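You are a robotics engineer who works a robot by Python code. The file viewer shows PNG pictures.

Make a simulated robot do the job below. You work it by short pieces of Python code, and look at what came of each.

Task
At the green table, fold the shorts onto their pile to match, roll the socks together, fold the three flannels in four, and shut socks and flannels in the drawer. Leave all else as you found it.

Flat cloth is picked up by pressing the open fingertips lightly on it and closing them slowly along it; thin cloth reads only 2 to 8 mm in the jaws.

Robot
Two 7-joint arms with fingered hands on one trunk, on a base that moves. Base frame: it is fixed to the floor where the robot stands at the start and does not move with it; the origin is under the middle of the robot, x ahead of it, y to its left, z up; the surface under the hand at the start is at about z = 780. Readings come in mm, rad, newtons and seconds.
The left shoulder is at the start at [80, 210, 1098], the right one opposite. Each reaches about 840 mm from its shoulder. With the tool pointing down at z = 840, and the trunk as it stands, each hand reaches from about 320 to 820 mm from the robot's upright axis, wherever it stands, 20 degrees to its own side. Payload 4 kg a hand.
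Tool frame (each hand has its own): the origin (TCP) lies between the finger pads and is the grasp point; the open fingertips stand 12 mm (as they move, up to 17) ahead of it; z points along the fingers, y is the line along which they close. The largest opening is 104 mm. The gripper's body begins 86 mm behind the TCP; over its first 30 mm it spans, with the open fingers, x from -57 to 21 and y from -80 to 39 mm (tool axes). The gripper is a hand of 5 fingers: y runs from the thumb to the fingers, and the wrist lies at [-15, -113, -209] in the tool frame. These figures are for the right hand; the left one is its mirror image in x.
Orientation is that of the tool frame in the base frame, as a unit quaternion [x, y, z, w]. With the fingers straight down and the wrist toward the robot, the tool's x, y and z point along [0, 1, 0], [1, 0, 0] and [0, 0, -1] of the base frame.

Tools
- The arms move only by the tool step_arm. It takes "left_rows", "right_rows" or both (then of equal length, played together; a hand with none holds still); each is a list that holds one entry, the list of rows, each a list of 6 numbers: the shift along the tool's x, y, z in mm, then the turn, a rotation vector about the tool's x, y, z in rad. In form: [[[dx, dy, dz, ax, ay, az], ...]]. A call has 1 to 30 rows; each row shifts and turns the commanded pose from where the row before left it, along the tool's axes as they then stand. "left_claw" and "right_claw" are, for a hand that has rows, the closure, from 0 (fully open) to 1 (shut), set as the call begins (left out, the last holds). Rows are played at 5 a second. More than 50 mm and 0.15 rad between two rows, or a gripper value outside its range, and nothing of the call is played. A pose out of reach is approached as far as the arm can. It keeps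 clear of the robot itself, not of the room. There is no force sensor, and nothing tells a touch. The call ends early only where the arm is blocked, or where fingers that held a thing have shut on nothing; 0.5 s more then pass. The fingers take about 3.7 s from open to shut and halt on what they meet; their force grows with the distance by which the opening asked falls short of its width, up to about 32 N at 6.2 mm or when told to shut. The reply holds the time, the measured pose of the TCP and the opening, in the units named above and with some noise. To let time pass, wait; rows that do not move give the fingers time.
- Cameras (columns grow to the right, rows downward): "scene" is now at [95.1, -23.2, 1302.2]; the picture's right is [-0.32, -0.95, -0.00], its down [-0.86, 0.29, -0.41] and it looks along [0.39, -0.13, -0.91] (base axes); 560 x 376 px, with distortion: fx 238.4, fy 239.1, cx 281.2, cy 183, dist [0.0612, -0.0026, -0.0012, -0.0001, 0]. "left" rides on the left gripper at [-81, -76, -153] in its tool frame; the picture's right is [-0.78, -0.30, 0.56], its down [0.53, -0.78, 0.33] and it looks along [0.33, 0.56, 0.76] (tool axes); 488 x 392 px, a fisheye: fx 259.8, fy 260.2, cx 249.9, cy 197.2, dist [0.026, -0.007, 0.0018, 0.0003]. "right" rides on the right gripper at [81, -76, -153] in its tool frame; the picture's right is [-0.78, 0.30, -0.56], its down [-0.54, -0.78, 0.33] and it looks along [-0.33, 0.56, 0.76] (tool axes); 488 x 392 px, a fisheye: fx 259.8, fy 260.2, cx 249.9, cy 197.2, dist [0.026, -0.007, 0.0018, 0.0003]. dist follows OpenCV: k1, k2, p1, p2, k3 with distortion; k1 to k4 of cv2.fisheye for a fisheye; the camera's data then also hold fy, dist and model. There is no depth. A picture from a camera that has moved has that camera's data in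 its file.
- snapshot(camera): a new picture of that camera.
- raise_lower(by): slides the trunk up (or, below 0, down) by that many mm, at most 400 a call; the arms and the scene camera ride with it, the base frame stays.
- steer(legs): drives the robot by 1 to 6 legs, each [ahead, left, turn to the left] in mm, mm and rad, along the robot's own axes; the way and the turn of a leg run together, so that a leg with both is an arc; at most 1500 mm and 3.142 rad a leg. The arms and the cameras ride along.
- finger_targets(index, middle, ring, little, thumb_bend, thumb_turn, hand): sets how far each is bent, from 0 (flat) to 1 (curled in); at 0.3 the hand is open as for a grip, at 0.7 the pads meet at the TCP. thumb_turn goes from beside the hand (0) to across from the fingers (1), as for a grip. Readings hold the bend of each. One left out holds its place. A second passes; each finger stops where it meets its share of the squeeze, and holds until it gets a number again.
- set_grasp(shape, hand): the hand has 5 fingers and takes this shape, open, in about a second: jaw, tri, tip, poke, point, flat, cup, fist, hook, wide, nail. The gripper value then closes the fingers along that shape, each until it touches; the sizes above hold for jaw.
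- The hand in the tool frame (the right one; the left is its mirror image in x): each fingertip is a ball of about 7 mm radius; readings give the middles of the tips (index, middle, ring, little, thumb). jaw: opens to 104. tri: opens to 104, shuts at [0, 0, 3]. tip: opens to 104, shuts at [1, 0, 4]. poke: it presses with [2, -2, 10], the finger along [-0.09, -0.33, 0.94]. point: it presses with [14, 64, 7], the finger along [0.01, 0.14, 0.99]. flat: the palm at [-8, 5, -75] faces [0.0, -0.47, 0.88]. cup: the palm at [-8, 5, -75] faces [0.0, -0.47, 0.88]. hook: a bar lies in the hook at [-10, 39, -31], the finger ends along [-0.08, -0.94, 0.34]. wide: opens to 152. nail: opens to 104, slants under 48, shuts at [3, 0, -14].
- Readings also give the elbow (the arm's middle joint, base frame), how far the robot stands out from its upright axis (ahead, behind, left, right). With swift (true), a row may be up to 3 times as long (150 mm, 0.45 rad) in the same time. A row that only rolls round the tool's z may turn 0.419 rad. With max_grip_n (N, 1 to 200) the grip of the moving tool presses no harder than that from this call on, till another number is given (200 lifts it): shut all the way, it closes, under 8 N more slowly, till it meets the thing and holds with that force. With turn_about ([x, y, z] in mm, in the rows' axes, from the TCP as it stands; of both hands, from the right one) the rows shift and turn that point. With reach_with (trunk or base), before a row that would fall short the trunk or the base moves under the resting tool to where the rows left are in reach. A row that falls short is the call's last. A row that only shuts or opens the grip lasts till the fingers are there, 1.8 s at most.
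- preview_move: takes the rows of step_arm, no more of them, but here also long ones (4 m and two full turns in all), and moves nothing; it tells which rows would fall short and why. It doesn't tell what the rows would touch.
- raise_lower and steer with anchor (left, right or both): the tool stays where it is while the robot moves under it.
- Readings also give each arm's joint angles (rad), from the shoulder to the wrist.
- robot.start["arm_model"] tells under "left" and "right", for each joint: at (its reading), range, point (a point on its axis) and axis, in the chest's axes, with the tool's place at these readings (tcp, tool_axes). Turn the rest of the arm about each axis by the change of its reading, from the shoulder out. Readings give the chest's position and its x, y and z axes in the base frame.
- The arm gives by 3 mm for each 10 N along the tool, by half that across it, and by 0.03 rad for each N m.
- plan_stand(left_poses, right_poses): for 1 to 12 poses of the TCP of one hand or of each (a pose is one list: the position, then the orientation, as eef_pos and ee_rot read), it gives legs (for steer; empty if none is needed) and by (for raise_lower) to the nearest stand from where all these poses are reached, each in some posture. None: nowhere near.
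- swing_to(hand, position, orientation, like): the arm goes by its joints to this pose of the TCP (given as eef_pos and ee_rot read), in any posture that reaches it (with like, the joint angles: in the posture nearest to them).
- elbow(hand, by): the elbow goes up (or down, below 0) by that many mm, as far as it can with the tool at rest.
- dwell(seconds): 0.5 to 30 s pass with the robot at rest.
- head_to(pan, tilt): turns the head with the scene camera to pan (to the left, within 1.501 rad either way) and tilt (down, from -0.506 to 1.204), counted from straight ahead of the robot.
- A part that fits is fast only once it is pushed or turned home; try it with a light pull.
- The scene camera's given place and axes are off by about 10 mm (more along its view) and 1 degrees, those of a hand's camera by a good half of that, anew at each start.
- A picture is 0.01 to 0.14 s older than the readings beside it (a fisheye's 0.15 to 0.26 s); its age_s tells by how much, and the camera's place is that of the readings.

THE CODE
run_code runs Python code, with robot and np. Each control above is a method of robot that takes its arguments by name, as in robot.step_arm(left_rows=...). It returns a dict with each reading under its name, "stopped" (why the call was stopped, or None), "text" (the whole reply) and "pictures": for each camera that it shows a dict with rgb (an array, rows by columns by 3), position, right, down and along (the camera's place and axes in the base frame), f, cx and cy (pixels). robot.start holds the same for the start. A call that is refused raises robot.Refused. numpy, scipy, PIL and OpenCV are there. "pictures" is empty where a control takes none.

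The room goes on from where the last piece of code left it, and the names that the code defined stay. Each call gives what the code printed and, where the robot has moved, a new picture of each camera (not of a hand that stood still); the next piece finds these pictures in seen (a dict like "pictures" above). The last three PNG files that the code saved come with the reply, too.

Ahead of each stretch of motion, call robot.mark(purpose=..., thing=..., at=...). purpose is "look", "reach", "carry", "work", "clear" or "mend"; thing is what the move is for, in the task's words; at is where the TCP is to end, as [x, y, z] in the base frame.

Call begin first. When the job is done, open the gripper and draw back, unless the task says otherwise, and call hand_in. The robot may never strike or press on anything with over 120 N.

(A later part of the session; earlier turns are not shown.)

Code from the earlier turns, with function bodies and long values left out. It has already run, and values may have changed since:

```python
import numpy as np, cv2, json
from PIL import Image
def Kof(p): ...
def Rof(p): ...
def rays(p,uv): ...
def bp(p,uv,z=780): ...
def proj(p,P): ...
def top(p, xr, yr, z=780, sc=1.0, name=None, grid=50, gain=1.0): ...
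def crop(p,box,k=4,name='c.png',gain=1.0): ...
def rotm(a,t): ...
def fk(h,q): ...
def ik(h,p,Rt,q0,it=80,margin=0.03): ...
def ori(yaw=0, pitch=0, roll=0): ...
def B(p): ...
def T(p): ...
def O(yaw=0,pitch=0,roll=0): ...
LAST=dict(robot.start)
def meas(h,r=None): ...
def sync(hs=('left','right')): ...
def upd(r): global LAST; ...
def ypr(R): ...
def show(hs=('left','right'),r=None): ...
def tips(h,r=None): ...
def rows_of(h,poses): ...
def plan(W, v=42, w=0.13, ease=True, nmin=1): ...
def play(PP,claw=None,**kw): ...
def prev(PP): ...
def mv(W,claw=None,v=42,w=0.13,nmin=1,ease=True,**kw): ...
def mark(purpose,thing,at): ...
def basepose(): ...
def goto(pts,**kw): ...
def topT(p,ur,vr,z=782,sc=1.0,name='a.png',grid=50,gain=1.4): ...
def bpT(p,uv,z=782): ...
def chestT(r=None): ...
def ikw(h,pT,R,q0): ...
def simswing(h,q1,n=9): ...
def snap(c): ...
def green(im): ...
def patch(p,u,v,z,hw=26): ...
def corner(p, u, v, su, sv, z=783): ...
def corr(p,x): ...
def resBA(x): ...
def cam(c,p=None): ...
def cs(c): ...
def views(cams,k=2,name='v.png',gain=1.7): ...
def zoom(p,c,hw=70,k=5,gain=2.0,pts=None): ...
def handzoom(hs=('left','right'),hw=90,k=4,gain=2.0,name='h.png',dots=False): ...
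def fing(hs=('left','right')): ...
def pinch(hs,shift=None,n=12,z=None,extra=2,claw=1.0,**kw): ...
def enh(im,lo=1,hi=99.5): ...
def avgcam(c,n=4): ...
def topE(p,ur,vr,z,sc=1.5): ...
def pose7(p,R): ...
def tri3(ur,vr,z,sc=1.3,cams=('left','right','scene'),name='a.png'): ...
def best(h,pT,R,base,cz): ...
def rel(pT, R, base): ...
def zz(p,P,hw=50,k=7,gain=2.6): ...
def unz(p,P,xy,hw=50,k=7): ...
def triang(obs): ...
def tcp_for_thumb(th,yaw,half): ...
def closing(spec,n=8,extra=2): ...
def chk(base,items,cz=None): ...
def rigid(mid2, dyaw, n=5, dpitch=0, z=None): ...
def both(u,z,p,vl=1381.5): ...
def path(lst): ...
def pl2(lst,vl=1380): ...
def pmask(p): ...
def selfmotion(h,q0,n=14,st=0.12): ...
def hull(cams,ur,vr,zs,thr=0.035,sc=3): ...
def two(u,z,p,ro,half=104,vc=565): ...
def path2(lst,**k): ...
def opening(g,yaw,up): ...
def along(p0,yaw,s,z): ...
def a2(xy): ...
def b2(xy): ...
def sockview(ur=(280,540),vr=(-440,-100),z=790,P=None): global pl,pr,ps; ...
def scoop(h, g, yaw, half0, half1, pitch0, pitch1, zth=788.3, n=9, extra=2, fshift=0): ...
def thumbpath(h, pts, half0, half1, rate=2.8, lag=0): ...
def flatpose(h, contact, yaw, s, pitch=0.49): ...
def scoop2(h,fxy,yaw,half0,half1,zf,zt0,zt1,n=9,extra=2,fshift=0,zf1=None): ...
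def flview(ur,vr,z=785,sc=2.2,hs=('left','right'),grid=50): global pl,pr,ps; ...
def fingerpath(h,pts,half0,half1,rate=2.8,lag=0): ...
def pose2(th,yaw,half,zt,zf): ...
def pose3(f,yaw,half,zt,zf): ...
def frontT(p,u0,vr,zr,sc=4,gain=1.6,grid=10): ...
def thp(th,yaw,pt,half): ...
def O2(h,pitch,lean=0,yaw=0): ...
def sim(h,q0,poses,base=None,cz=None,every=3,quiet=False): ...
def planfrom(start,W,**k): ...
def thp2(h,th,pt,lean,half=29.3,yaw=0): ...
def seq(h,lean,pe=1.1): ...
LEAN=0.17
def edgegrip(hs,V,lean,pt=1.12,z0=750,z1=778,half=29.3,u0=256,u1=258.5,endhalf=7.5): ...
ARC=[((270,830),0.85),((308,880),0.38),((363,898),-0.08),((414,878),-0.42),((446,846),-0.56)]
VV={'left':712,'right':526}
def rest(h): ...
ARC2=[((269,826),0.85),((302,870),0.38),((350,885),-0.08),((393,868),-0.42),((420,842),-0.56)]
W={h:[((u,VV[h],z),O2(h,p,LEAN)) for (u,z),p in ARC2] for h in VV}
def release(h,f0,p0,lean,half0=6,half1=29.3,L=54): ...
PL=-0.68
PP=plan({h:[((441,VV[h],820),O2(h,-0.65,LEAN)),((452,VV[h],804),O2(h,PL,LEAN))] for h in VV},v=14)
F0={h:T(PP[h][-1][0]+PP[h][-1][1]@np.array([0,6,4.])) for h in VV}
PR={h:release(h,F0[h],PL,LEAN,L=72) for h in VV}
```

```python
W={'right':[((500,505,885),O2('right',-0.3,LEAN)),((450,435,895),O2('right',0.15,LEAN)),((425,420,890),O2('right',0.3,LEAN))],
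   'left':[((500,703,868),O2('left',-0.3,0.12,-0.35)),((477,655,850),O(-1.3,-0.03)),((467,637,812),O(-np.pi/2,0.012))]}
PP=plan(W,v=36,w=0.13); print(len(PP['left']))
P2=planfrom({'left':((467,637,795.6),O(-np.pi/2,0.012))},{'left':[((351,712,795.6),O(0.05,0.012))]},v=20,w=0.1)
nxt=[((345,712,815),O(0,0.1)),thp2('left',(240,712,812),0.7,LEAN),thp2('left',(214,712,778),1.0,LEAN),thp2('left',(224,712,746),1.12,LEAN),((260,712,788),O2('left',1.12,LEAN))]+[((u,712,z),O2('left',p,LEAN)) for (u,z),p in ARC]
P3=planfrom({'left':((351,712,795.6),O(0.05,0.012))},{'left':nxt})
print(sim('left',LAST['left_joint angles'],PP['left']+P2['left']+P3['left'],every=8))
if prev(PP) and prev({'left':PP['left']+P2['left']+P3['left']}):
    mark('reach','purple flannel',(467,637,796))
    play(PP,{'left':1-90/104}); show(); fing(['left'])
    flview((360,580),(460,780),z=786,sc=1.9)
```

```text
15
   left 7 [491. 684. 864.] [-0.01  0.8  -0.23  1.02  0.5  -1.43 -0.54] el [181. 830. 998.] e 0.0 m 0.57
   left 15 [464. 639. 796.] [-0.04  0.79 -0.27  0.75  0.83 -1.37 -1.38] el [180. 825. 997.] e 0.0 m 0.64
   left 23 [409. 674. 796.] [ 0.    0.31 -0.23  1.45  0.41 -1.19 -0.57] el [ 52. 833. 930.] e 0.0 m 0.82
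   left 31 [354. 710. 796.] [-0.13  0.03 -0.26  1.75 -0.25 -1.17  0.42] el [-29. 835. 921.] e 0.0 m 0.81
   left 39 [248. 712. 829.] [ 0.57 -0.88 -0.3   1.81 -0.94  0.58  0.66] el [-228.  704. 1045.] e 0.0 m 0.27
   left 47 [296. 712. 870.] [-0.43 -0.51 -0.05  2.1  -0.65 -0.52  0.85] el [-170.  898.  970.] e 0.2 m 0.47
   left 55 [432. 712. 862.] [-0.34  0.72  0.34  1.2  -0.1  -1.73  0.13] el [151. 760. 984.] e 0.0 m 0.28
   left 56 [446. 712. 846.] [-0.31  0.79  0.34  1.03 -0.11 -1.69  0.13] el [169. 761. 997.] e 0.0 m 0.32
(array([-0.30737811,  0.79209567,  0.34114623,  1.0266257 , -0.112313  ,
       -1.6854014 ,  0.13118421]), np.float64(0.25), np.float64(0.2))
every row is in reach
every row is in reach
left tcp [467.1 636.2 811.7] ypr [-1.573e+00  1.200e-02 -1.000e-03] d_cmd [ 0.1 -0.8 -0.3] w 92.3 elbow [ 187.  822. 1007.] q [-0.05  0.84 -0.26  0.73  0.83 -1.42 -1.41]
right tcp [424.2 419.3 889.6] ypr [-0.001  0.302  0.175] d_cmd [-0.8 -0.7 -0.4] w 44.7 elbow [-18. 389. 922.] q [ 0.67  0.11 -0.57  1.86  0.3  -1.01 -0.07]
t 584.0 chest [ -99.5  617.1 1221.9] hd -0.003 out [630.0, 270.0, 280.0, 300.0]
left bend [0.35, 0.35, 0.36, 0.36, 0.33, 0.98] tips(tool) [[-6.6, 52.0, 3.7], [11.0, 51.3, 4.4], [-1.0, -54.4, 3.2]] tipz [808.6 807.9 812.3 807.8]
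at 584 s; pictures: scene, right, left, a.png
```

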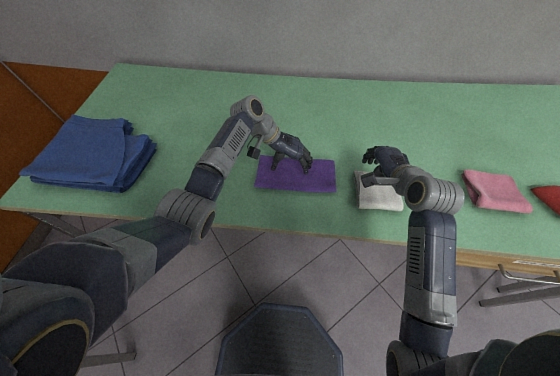

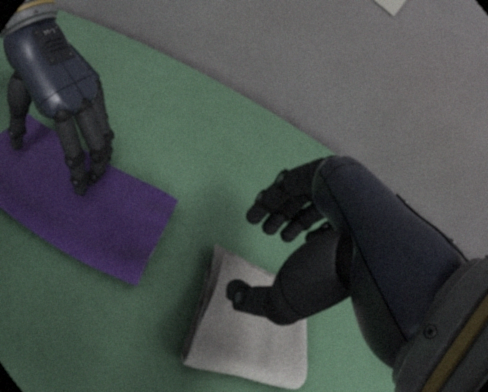

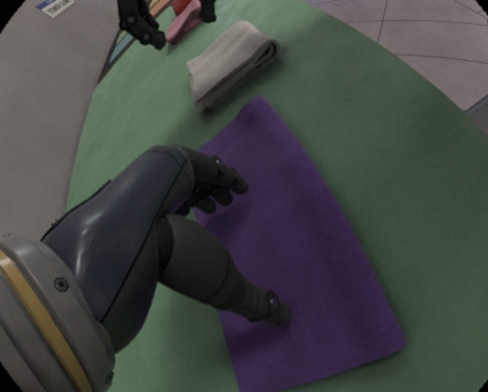

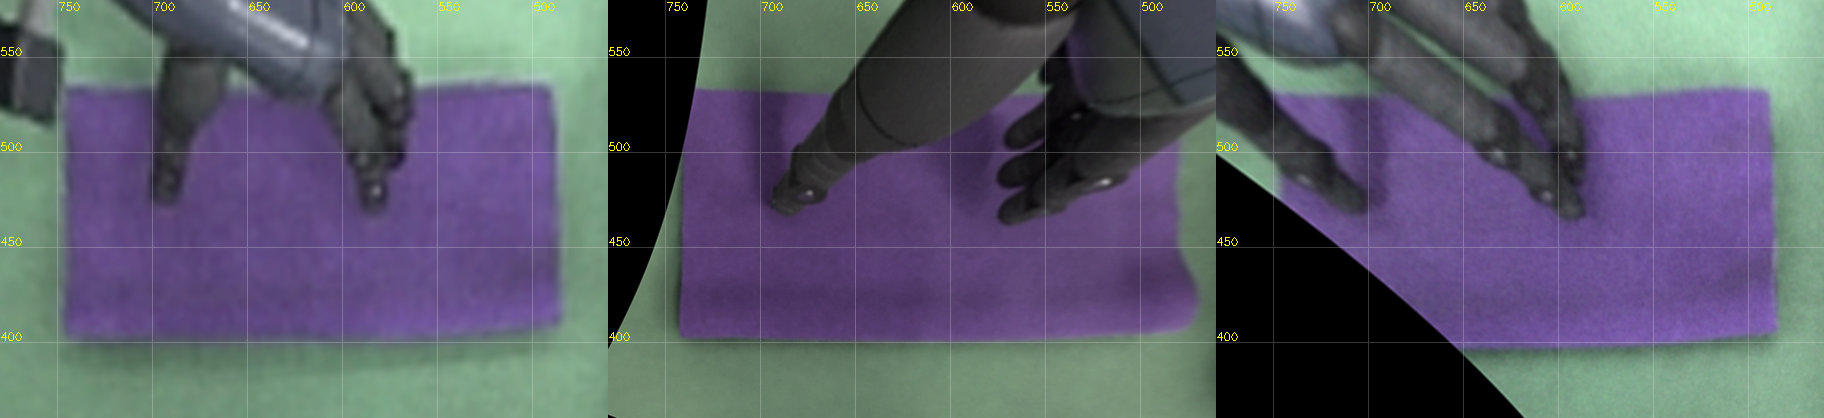

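```python
mv({'left':[((467,637,796.0),O(-np.pi/2,0.012))]},{'left':1-96/104},v=6)
show(['left']); fing(['left'])
mark('work','purple flannel',(352,712,796))
mv({'left':[((352,712,796.0),O(0.02,0.012))]},v=20,w=0.09)
show(['left']); fing(['left'])
flview((200,540),(570,850),z=786,sc=2.2,hs=('left',))
```

```text
left tcp [467.7 636.5 797.3] ypr [-1.571  0.014  0.003] d_cmd [ 0.7 -0.5  1.3] w 94.1 elbow [ 188.  821. 1006.] q [-0.05  0.83 -0.25  0.69  0.84 -1.39 -1.44]
t 585.4 chest [ -99.9  617.  1221.9] hd -0.003 out [630.0, 270.0, 280.0, 300.0]
left bend [0.32, 0.33, 0.33, 0.34, 0.35, 0.98] tips(tool) [[-5.3, 54.9, 4.1], [10.7, 55.1, 4.0], [0.1, -55.3, 1.6]] tipz [794.  794.1 797.  794.9]
left tcp [352.1 712.  797.4] ypr [0.018 0.018 0.002] d_cmd [ 0.1 -0.   1.4] w 91.0 elbow [-34. 834. 922.] q [-0.15  0.02 -0.23  1.76 -0.26 -1.18  0.43]
t 589.9 chest [-100.6  617.  1221.9] hd -0.003 out [580.0, 270.0, 280.0, 300.0]
left bend [0.33, 0.33, 0.33, 0.34, 0.38, 0.98] tips(tool) [[-6.1, 52.3, 4.3], [10.7, 55.1, 4.0], [-1.5, -51.6, 2.4]] tipz [794.  794.4 797.3 794.1]
at 590 s; pictures: scene, left, a.png
```

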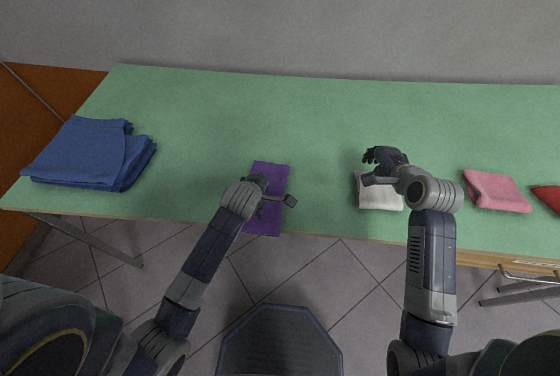

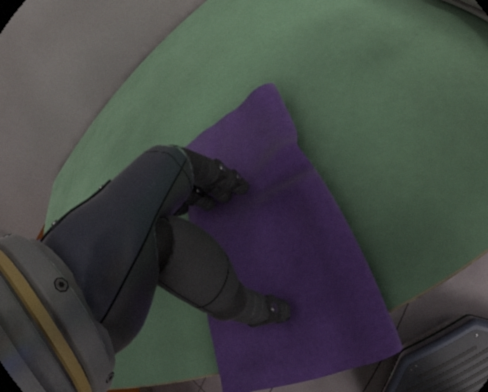

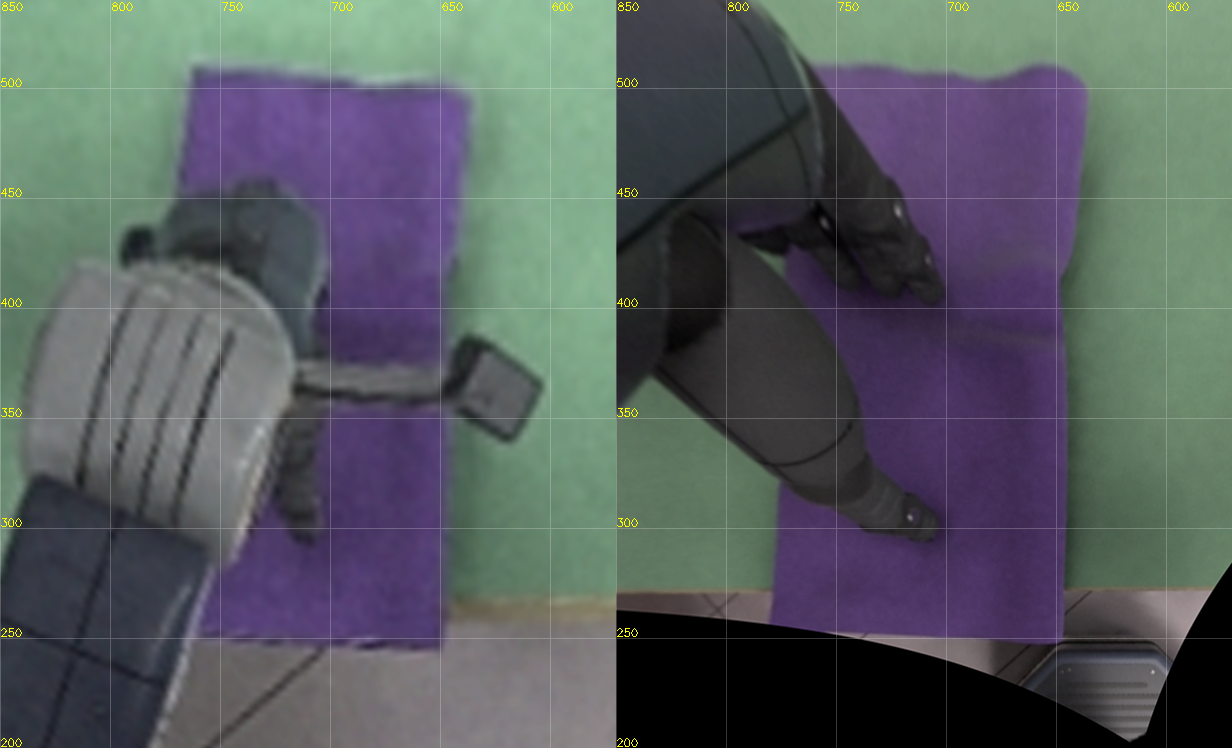

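```python
mv({'left':[((345,712,796.0),O(0.09,0.012))]},v=4,w=0.035,nmin=2,ease=False)
mark('reach','purple flannel',(260,712,788))
mv({'left':[((345,712,812),O(0.08,0.03))]},v=9,ease=False)
W={'left':[((318,712,835),O2('left',0.3,0.06,0.04)),thp2('left',(236,710,810),0.72,LEAN,33),thp2('left',(214,708,778),1.0,LEAN),thp2('left',(224,708,747),1.12,LEAN)]}
PP=plan(W,v=24,w=0.11); print(len(PP['left']))
if prev(PP):
    play(PP,{'left':1-44/104}); show(['left']); fing(['left'])
    pl=avgcam('left'); ps=avgcam('scene')
    a=frontT(pl,246,(620,800),(730,830),5,2.4); b=topT(ps,(200,530),(600,820),z=786,sc=2.2,name=None)
    H=max(a.shape[0],b.shape[0]); Image.fromarray(np.hstack([np.pad(a,((0,H-a.shape[0]),(0,0),(0,0))),b])).save('a.png')
```

```text
12
every row is in reach
left tcp [235.3 708.7 774.6] ypr [-0.005  1.122 -0.166] d_cmd [0.8 0.3 0.1] w 43.9 elbow [-197.  763.  987.] q [ 0.38 -0.6  -0.27  1.23 -0.36  1.12  0.14]
t 595.4 chest [-101.   617.2 1222.7] hd -0.003 out [580.0, 270.0, 290.0, 300.0]
left bend [0.54, 0.54, 0.53, 0.53, 0.52, 1.0] tips(tool) [[-6.2, 27.5, 3.7], [11.5, 29.5, 4.4], [-0.6, -29.7, 3.3]] tipz [798.2 798.5 798.  746.5]
at 595 s; pictures: scene, left, a.png
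```

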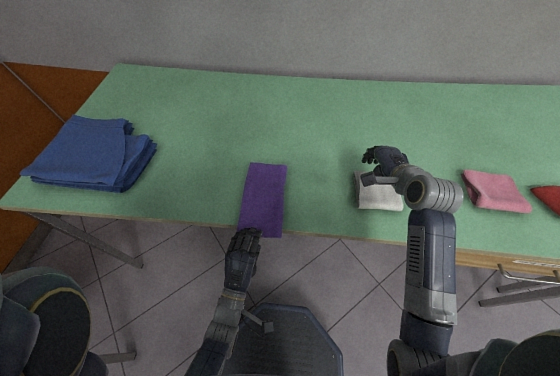

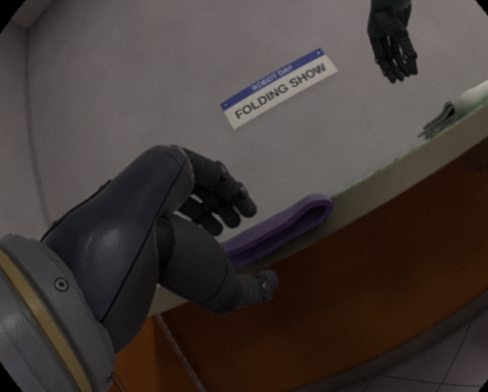

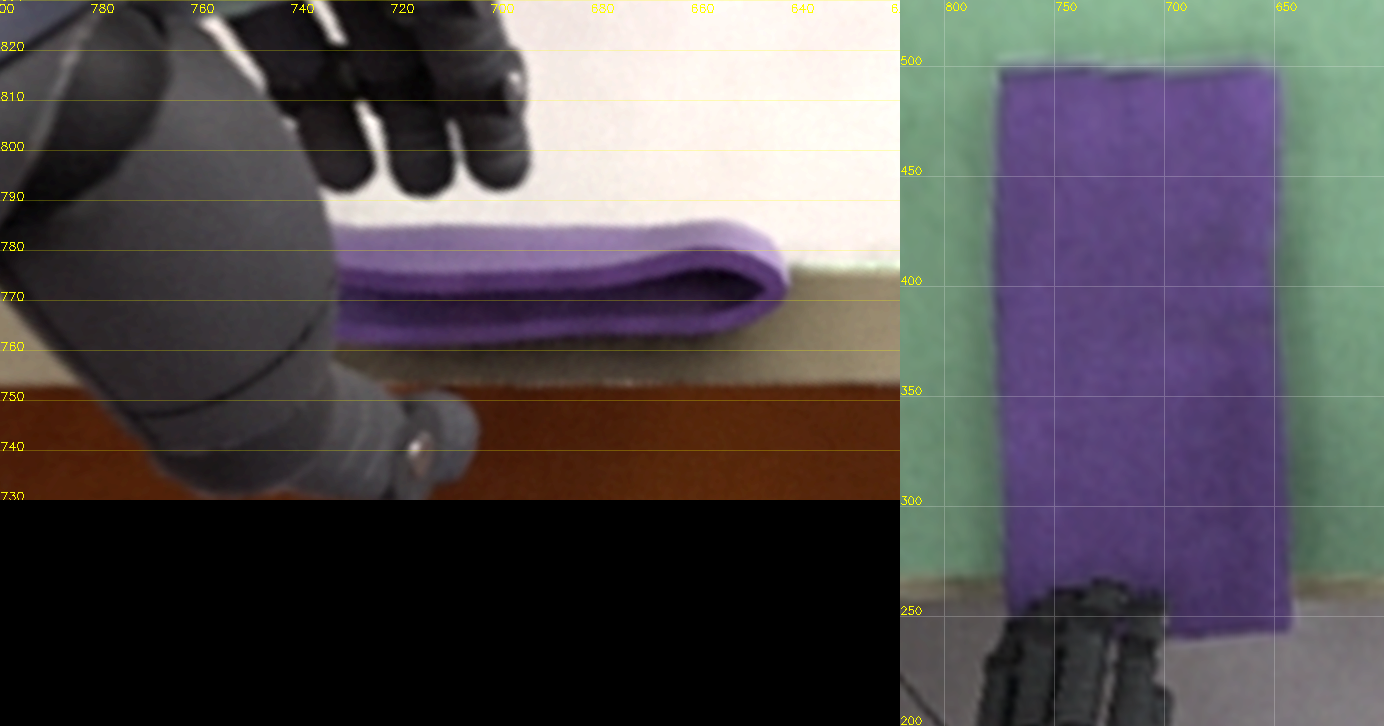

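```python
edgegrip(('left',),{'left':705},LEAN,z0=749,z1=778.5,u0=258,u1=259.5,endhalf=8.5)
handzoom(('left',),hw=90,k=4,gain=2.4)
flview((200,540),(600,820),z=786,sc=2.2,hs=())
```

```text
left tcp [261.9 705.3 789.5] ypr [-0.015  1.124 -0.158] d_cmd [ 1.1 -0.2  2.2] w 0.0 elbow [-190.  764.  982.] q [ 0.4  -0.58 -0.31  1.29 -0.35  1.03  0.14]
t 599.1 chest [-101.7  616.9 1222.7] hd -0.003 out [580.0, 270.0, 290.0, 300.0]
left bend [0.66, 0.68, 0.7, 0.72, 0.7, 1.0] tips(tool) [[-4.9, 8.0, 5.0], [11.4, 7.2, 5.6], [0.1, -10.1, 4.1]] tipz [794.9 792.8 791.5 778.6]
at 600 s; pictures: scene, left, h.png, a.png
```

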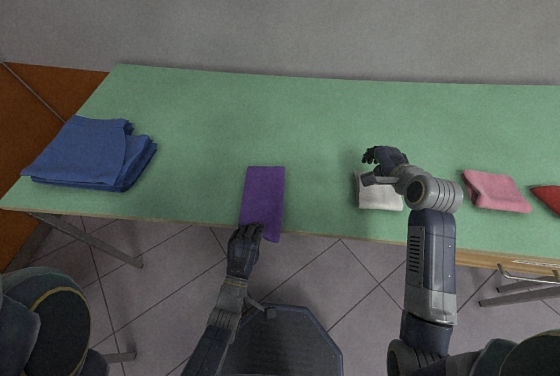

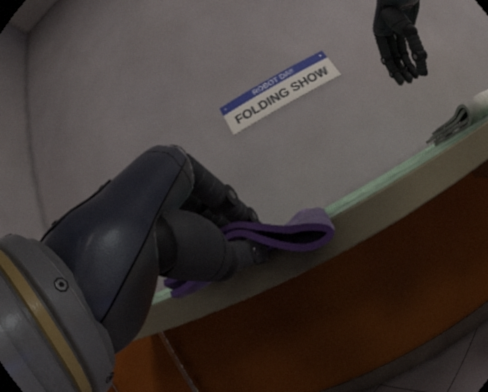

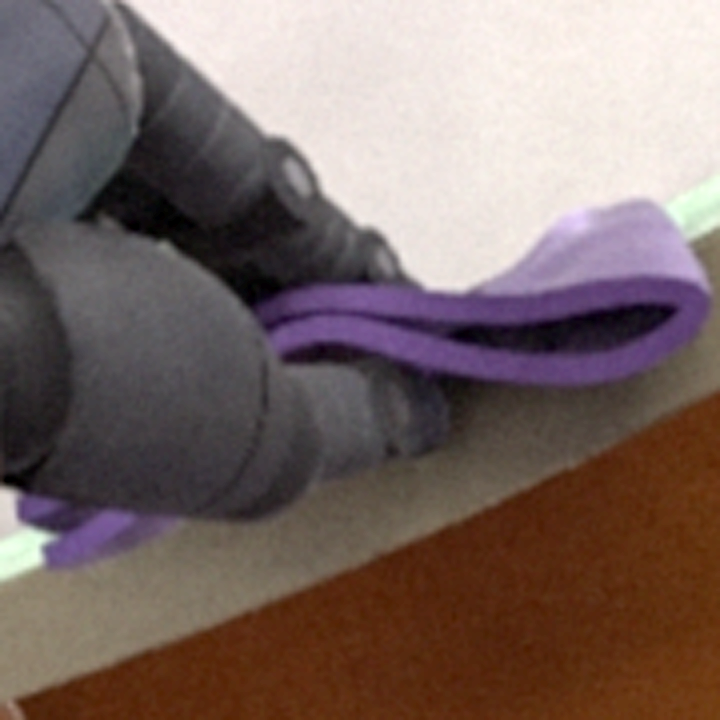

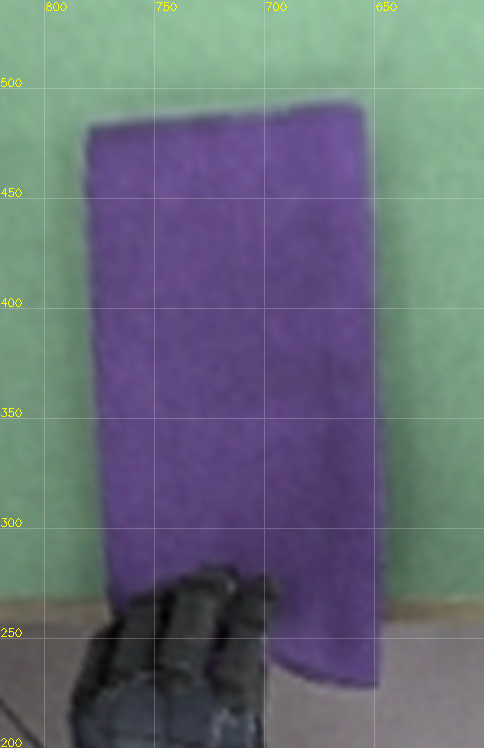

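```python
ARC3=[((270,828),0.85),((305,876),0.38),((357,892),-0.08),((404,874),-0.42),((432,846),-0.56)]
W={'left':[((u,705+8*(i+1)/5,z),O2('left',p,LEAN,0.06*(i+1)/5)) for i,((u,z),p) in enumerate(ARC3)]}
PP=plan(W,v=26,w=0.11)
if prev(PP):
    mark('work','purple flannel',(452,713,810))
    play(PP); show(['left']); fing(['left'])
    flview((300,560),(610,820),z=786,sc=2.6,hs=('left',))
    handzoom(('left',),hw=110,k=3.5,gain=2.4)
```

```text
every row is in reach
left tcp [432.7 712.3 846.1] ypr [ 0.056 -0.563 -0.169] d_cmd [ 0.7 -0.7  0.1] w 0.0 elbow [165. 845. 988.] q [ 0.06  0.74 -0.36  1.12  0.35 -1.69  0.44]
t 603.6 chest [ -99.5  617.2 1222.2] hd -0.003 out [620.0, 270.0, 290.0, 300.0]
left bend [0.67, 0.7, 0.73, 0.72, 0.7, 1.0] tips(tool) [[-7.3, 6.4, 4.6], [9.8, 5.5, 5.2], [0.2, -6.7, 3.3]] tipz [839.9 837.4 845.2 846.9]
at 604 s; pictures: scene, left, a.png, h.png
```

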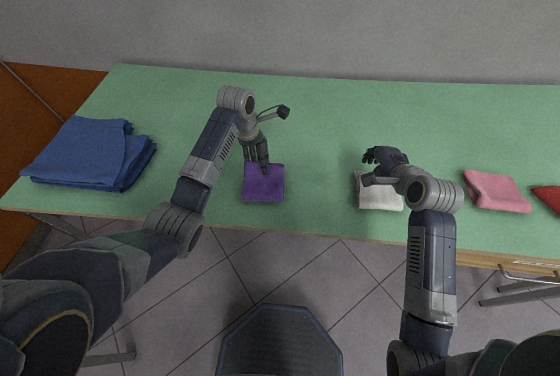

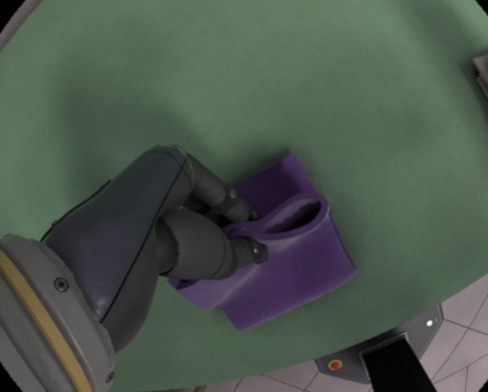

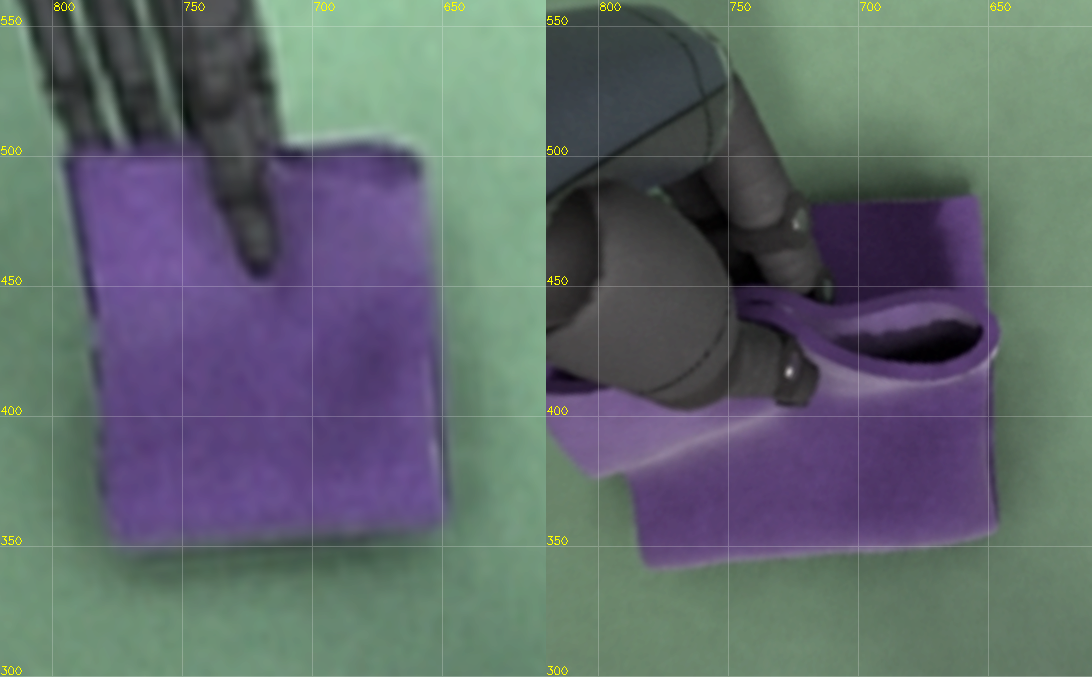

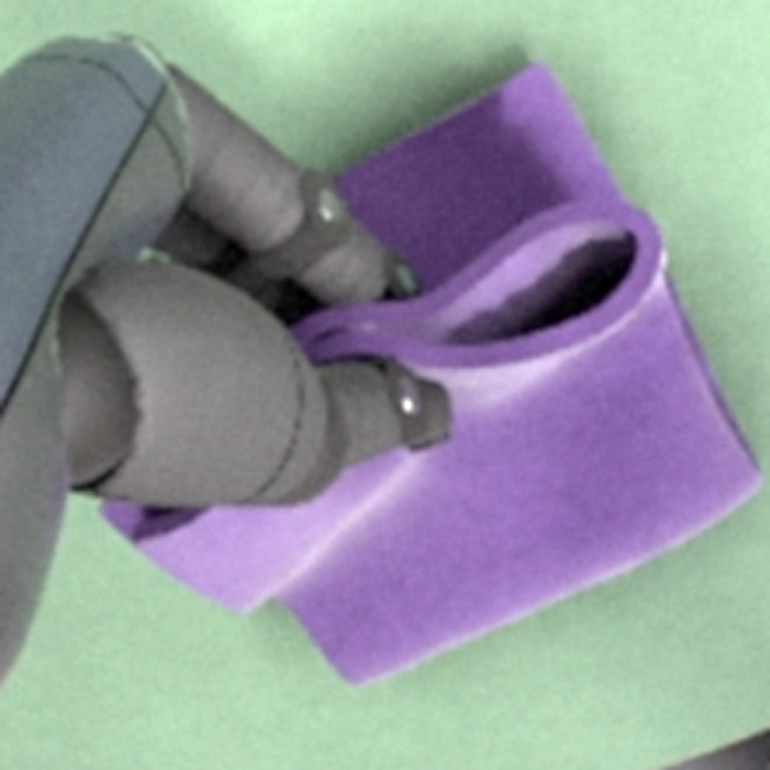

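```python
PL=-0.75
PP=plan({'left':[((444,714,826),O2('left',-0.68,LEAN,0.06)),((451,714,810),O2('left',PL,LEAN,0.06))]},v=14,w=0.08)
f0=T(PP['left'][-1][0]+PP['left'][-1][1]@np.array([0,6,4.]))
Rz=rotm([0,0,1],0.06)
PR={'left':[(p,Rz@R) for p,R in release('left',f0,PL,LEAN,L=64)]}
if prev({'left':PP['left']+PR['left']}):
    play(PP); mark('clear','purple flannel',T(PR['left'][-1][0]))
    play(PR,{'left':1-44/104}); show(['left'])
    flview((320,580),(610,820),z=792,sc=2.6,hs=('left','right'))
```

```text
every row is in reach
left tcp [495.6 713.7 854.9] ypr [ 0.063 -0.589 -0.163] d_cmd [ 1.  -0.4  0.3] w 45.8 elbow [ 220.  831. 1043.] q [-0.    1.   -0.32  0.7   0.38 -1.56  0.38]
t 608.0 chest [ -99.4  617.1 1222.2] hd -0.003 out [680.0, 270.0, 280.0, 300.0]
at 608 s; pictures: scene, left, a.png
```

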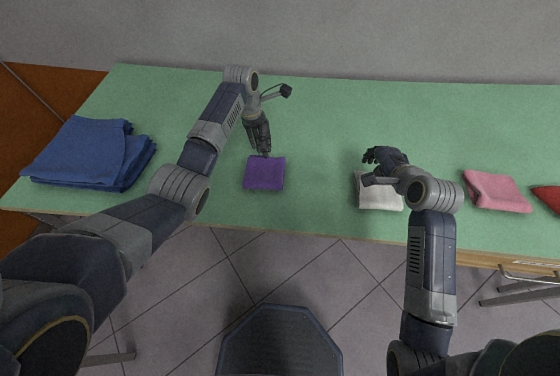

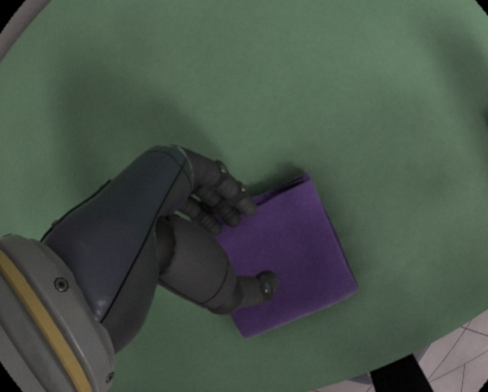

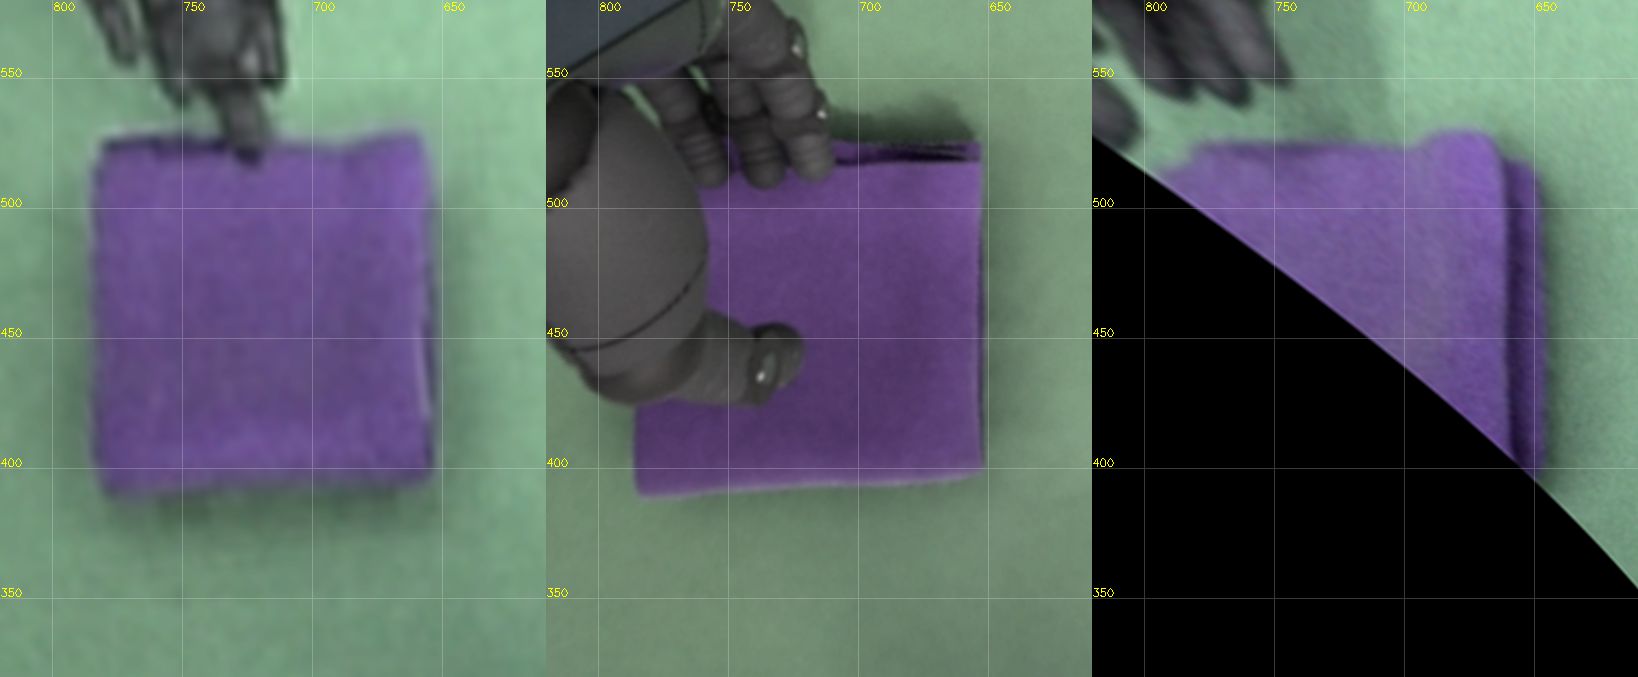

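```python
HF=37.3
W={'left':[((480,716,872),O2('left',-0.1,LEAN,0.04)),thp2('left',(438,719,828),0.5,LEAN,HF),thp2('left',(438,719,808),0.6,LEAN,HF)]}
PP=plan(W,v=30,w=0.13)
nx=[thp2('left',(285,719,799),0.6,LEAN,HF),thp2('left',(283,719,818),0.64,LEAN,HF),thp2('left',(236,719,818),0.8,LEAN,HF),thp2('left',(214,719,785),1.0,LEAN,HF),thp2('left',(224,719,750),1.12,LEAN,HF),((260,719,790),O2('left',1.12,LEAN)),((300,719,900),O2('left',0.8,LEAN))]
P3=planfrom({'left':W['left'][-1]},{'left':nx})
print(sim('left',LAST['left_joint angles'],PP['left']+P3['left'],every=5))
if prev({'left':PP['left']+P3['left']}):
    mark('reach','purple flannel',(468,719,822))
    play(PP,{'left':1-60/104})
    mv({'left':[thp2('left',(438,719,798.5),0.6,LEAN,HF)]},v=4,ease=False)
    show(['left']); fing(['left']); print(tips('left')[4])
    handzoom(('left',),hw=110,k=3.5,gain=2.4)
```

```text
left 4 [479. 716. 872.] [ 0.13  0.55 -0.42  1.44  0.16 -1.33  0.42] el [118. 854. 956.] e 0.0 m 0.68
   left 9 [469. 719. 843.] [ 0.23  0.06 -0.46  1.58 -0.15 -0.44  0.34] el [-24. 836. 921.] e 0.0 m 0.98
   left 14 [328. 719. 822.] [ 0.16 -0.48 -0.31  1.84 -0.15 -0.12  0.16] el [-176.  810.  965.] e 0.0 m 0.67
   left 19 [248. 719. 786.] [ 0.19 -0.58 -0.24  1.3  -0.17  1.03  0.06] el [-199.  800.  982.] e 0.0 m 0.57
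   left 23 [300. 719. 900.] [ 0.14 -0.67 -0.3   2.02 -0.2   0.08  0.13] el [-221.  806.  999.] e 0.0 m 0.48
(array([ 0.14385138, -0.67051692, -0.3021967 ,  2.02184196, -0.20375827,
        0.07730496,  0.1316248 ]), np.float64(0.36), np.float64(0.1))
every row is in reach
left tcp [467.3 719.1 823.6] ypr [-0.002  0.603 -0.168] d_cmd [-0.  -0.3  1.9] w 59.8 elbow [-36. 833. 923.] q [ 0.24  0.02 -0.44  1.51 -0.24 -0.27  0.4 ]
t 611.6 chest [-101.   617.1 1223. ] hd -0.003 out [620.0, 270.0, 290.0, 300.0]
left bend [0.48, 0.47, 0.47, 0.47, 0.46, 0.99] tips(tool) [[-6.0, 36.1, 3.9], [11.2, 37.1, 4.0], [-0.9, -37.7, 2.7]] tipz [841.7 839.8 841.4 800.2]
[437.67409063 717.81478819 800.16098955]
at 612 s; pictures: scene, left, h.png
```

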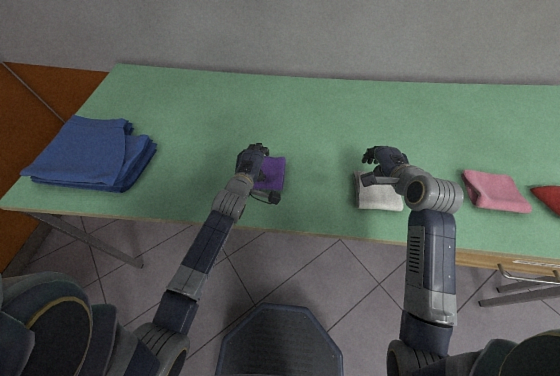

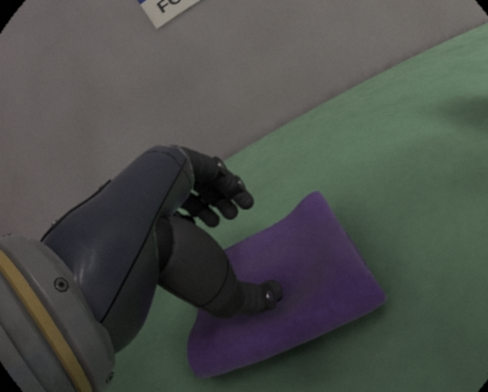

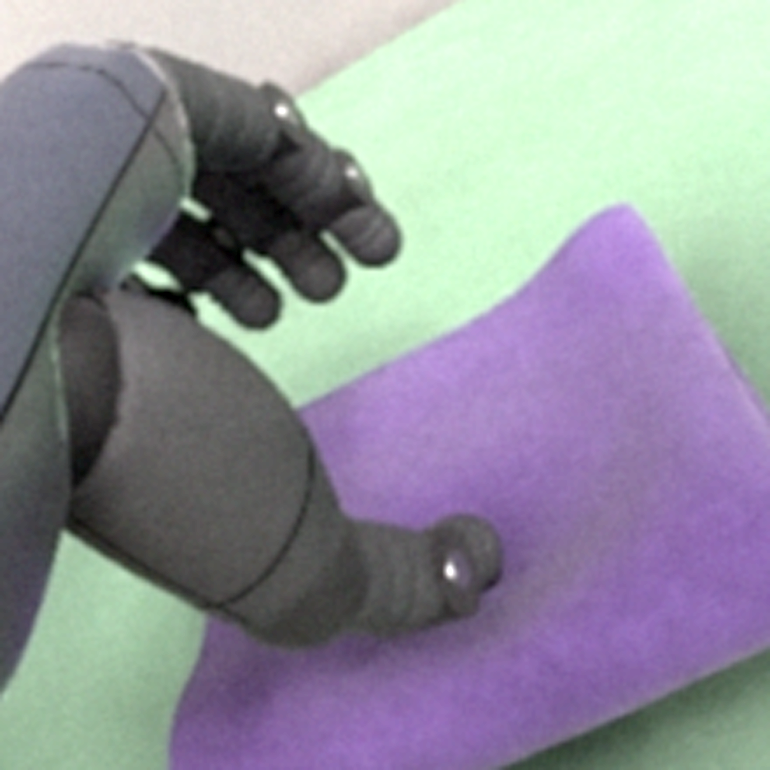

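```python
mark('work','purple flannel',(314,719,822))
mv({'left':[thp2('left',(285,719,798.8),0.6,LEAN,HF)]},v=20)
show(['left']); print(tips('left')[4])
flview((200,440),(610,820),z=792,sc=2.6,hs=('left',))
```

```text
left tcp [316.  719.6 824. ] ypr [-0.002  0.601 -0.166] d_cmd [1.7 0.1 2. ] w 59.3 elbow [-189.  810.  973.] q [ 0.14 -0.52 -0.29  1.86 -0.19 -0.09  0.18]
t 614.1 chest [-101.2  617.  1222.9] hd -0.003 out [580.0, 270.0, 280.0, 300.0]
[286.42258733 719.58302627 799.63813727]
at 614 s; pictures: scene, left, a.png
```

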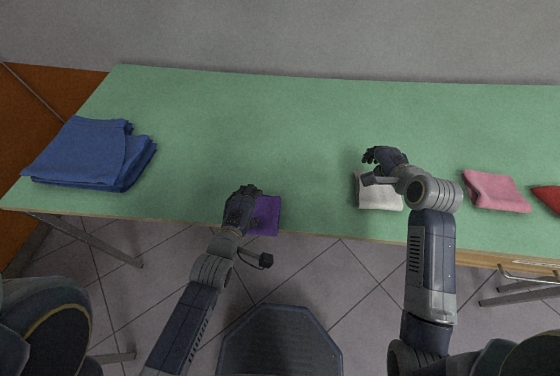

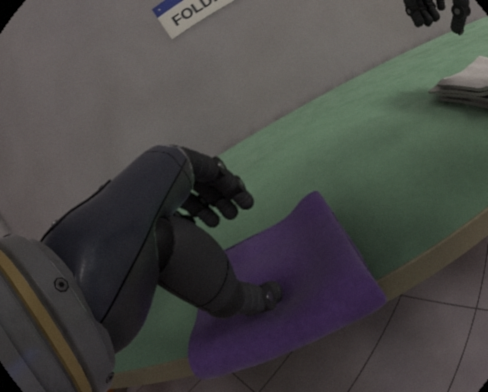

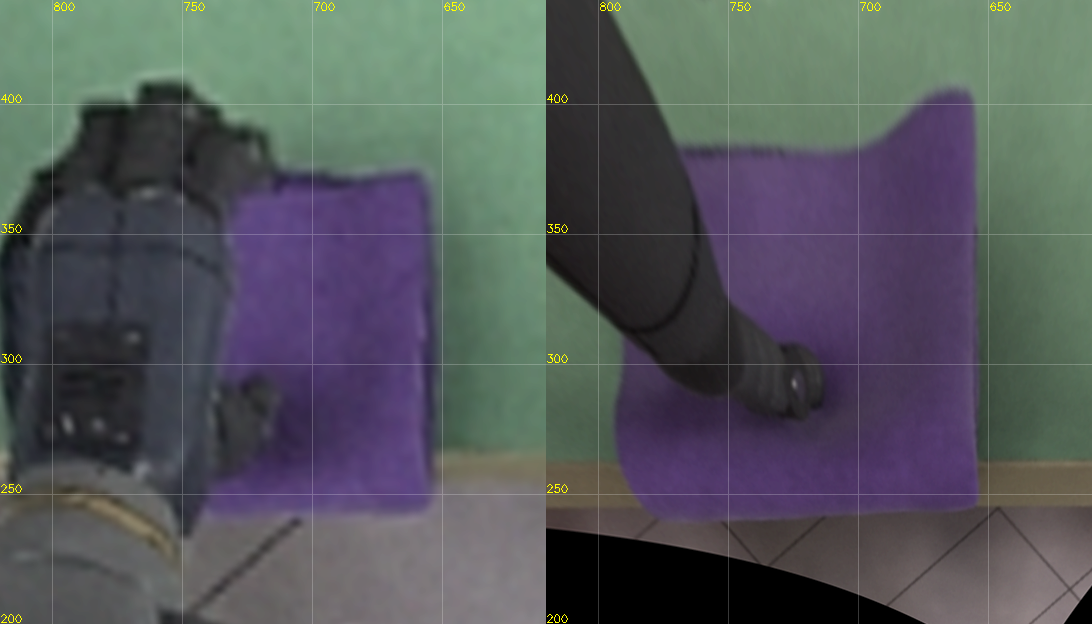

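```python
mark('reach','purple flannel',(260,717,790))
PP=plan({'left':[thp2('left',(284,719,819),0.62,LEAN,HF),thp2('left',(236,718,820),0.8,LEAN,HF),thp2('left',(213,717,787),1.0,LEAN,HF),thp2('left',(226,717,754),1.15,LEAN,HF)]},v=22,w=0.1)
if prev(PP):
    play(PP); show(['left']); fing(['left'])
    pl=avgcam('left'); ps=avgcam('scene')
    a=frontT(pl,246,(620,800),(730,840),5,2.4); b=topT(ps,(200,420),(600,820),z=792,sc=2.5,name=None)
    H=max(a.shape[0],b.shape[0]); Image.fromarray(np.hstack([np.pad(a,((0,H-a.shape[0]),(0,0),(0,0))),b])).save('a.png')
```

```text
every row is in reach
left tcp [239.7 717.1 789.4] ypr [-0.004  1.149 -0.164] d_cmd [ 0.8 -0.3  0.3] w 59.5 elbow [-202.  796.  984.] q [ 0.2  -0.59 -0.24  1.27 -0.18  1.09  0.06]
t 616.4 chest [-101.2  617.1 1222.9] hd -0.003 out [580.0, 270.0, 290.0, 300.0]
left bend [0.48, 0.47, 0.47, 0.47, 0.47, 1.0] tips(tool) [[-6.0, 36.1, 3.9], [11.2, 37.1, 4.0], [0.5, -38.2, 3.3]] tipz [821.2 820.9 821.7 753.2]
at 616 s; pictures: scene, left, a.png
```

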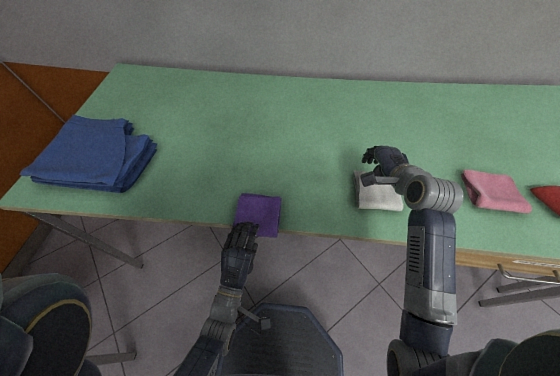

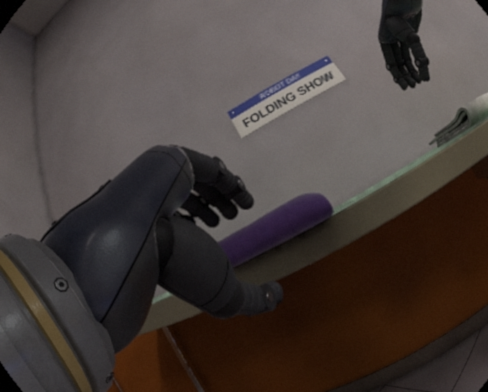

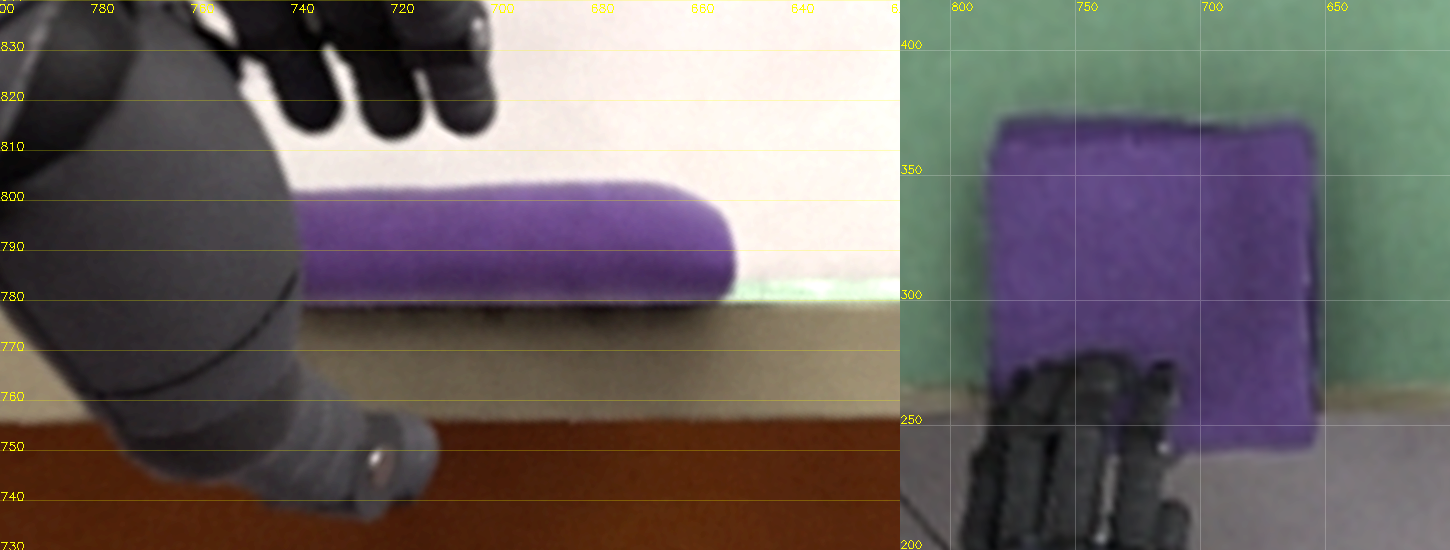

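```python
edgegrip(('left',),{'left':717},LEAN,pt=1.15,z0=758,z1=778.5,half=HF,u0=255,u1=259.5,endhalf=10)
handzoom(('left',),hw=90,k=4,gain=2.4)
flview((200,420),(600,820),z=792,sc=2.5,hs=())
```

```text
left tcp [264.3 718.  794.9] ypr [-0.022  1.166 -0.146] d_cmd [3.  0.6 6.2] w 0.0 elbow [-188.  798.  974.] q [ 0.21 -0.53 -0.26  1.27 -0.18  1.05  0.05]
t 622.8 chest [-101.8  617.1 1223. ] hd -0.003 out [580.0, 270.0, 290.0, 300.0]
left bend [0.68, 0.7, 0.71, 0.72, 0.68, 1.0] tips(tool) [[-7.2, 7.2, 4.8], [11.7, 5.9, 4.8], [0.5, -12.1, 3.3]] tipz [800.1 797.8 796.2 782.5]
at 623 s; pictures: scene, left, h.png, a.png
```

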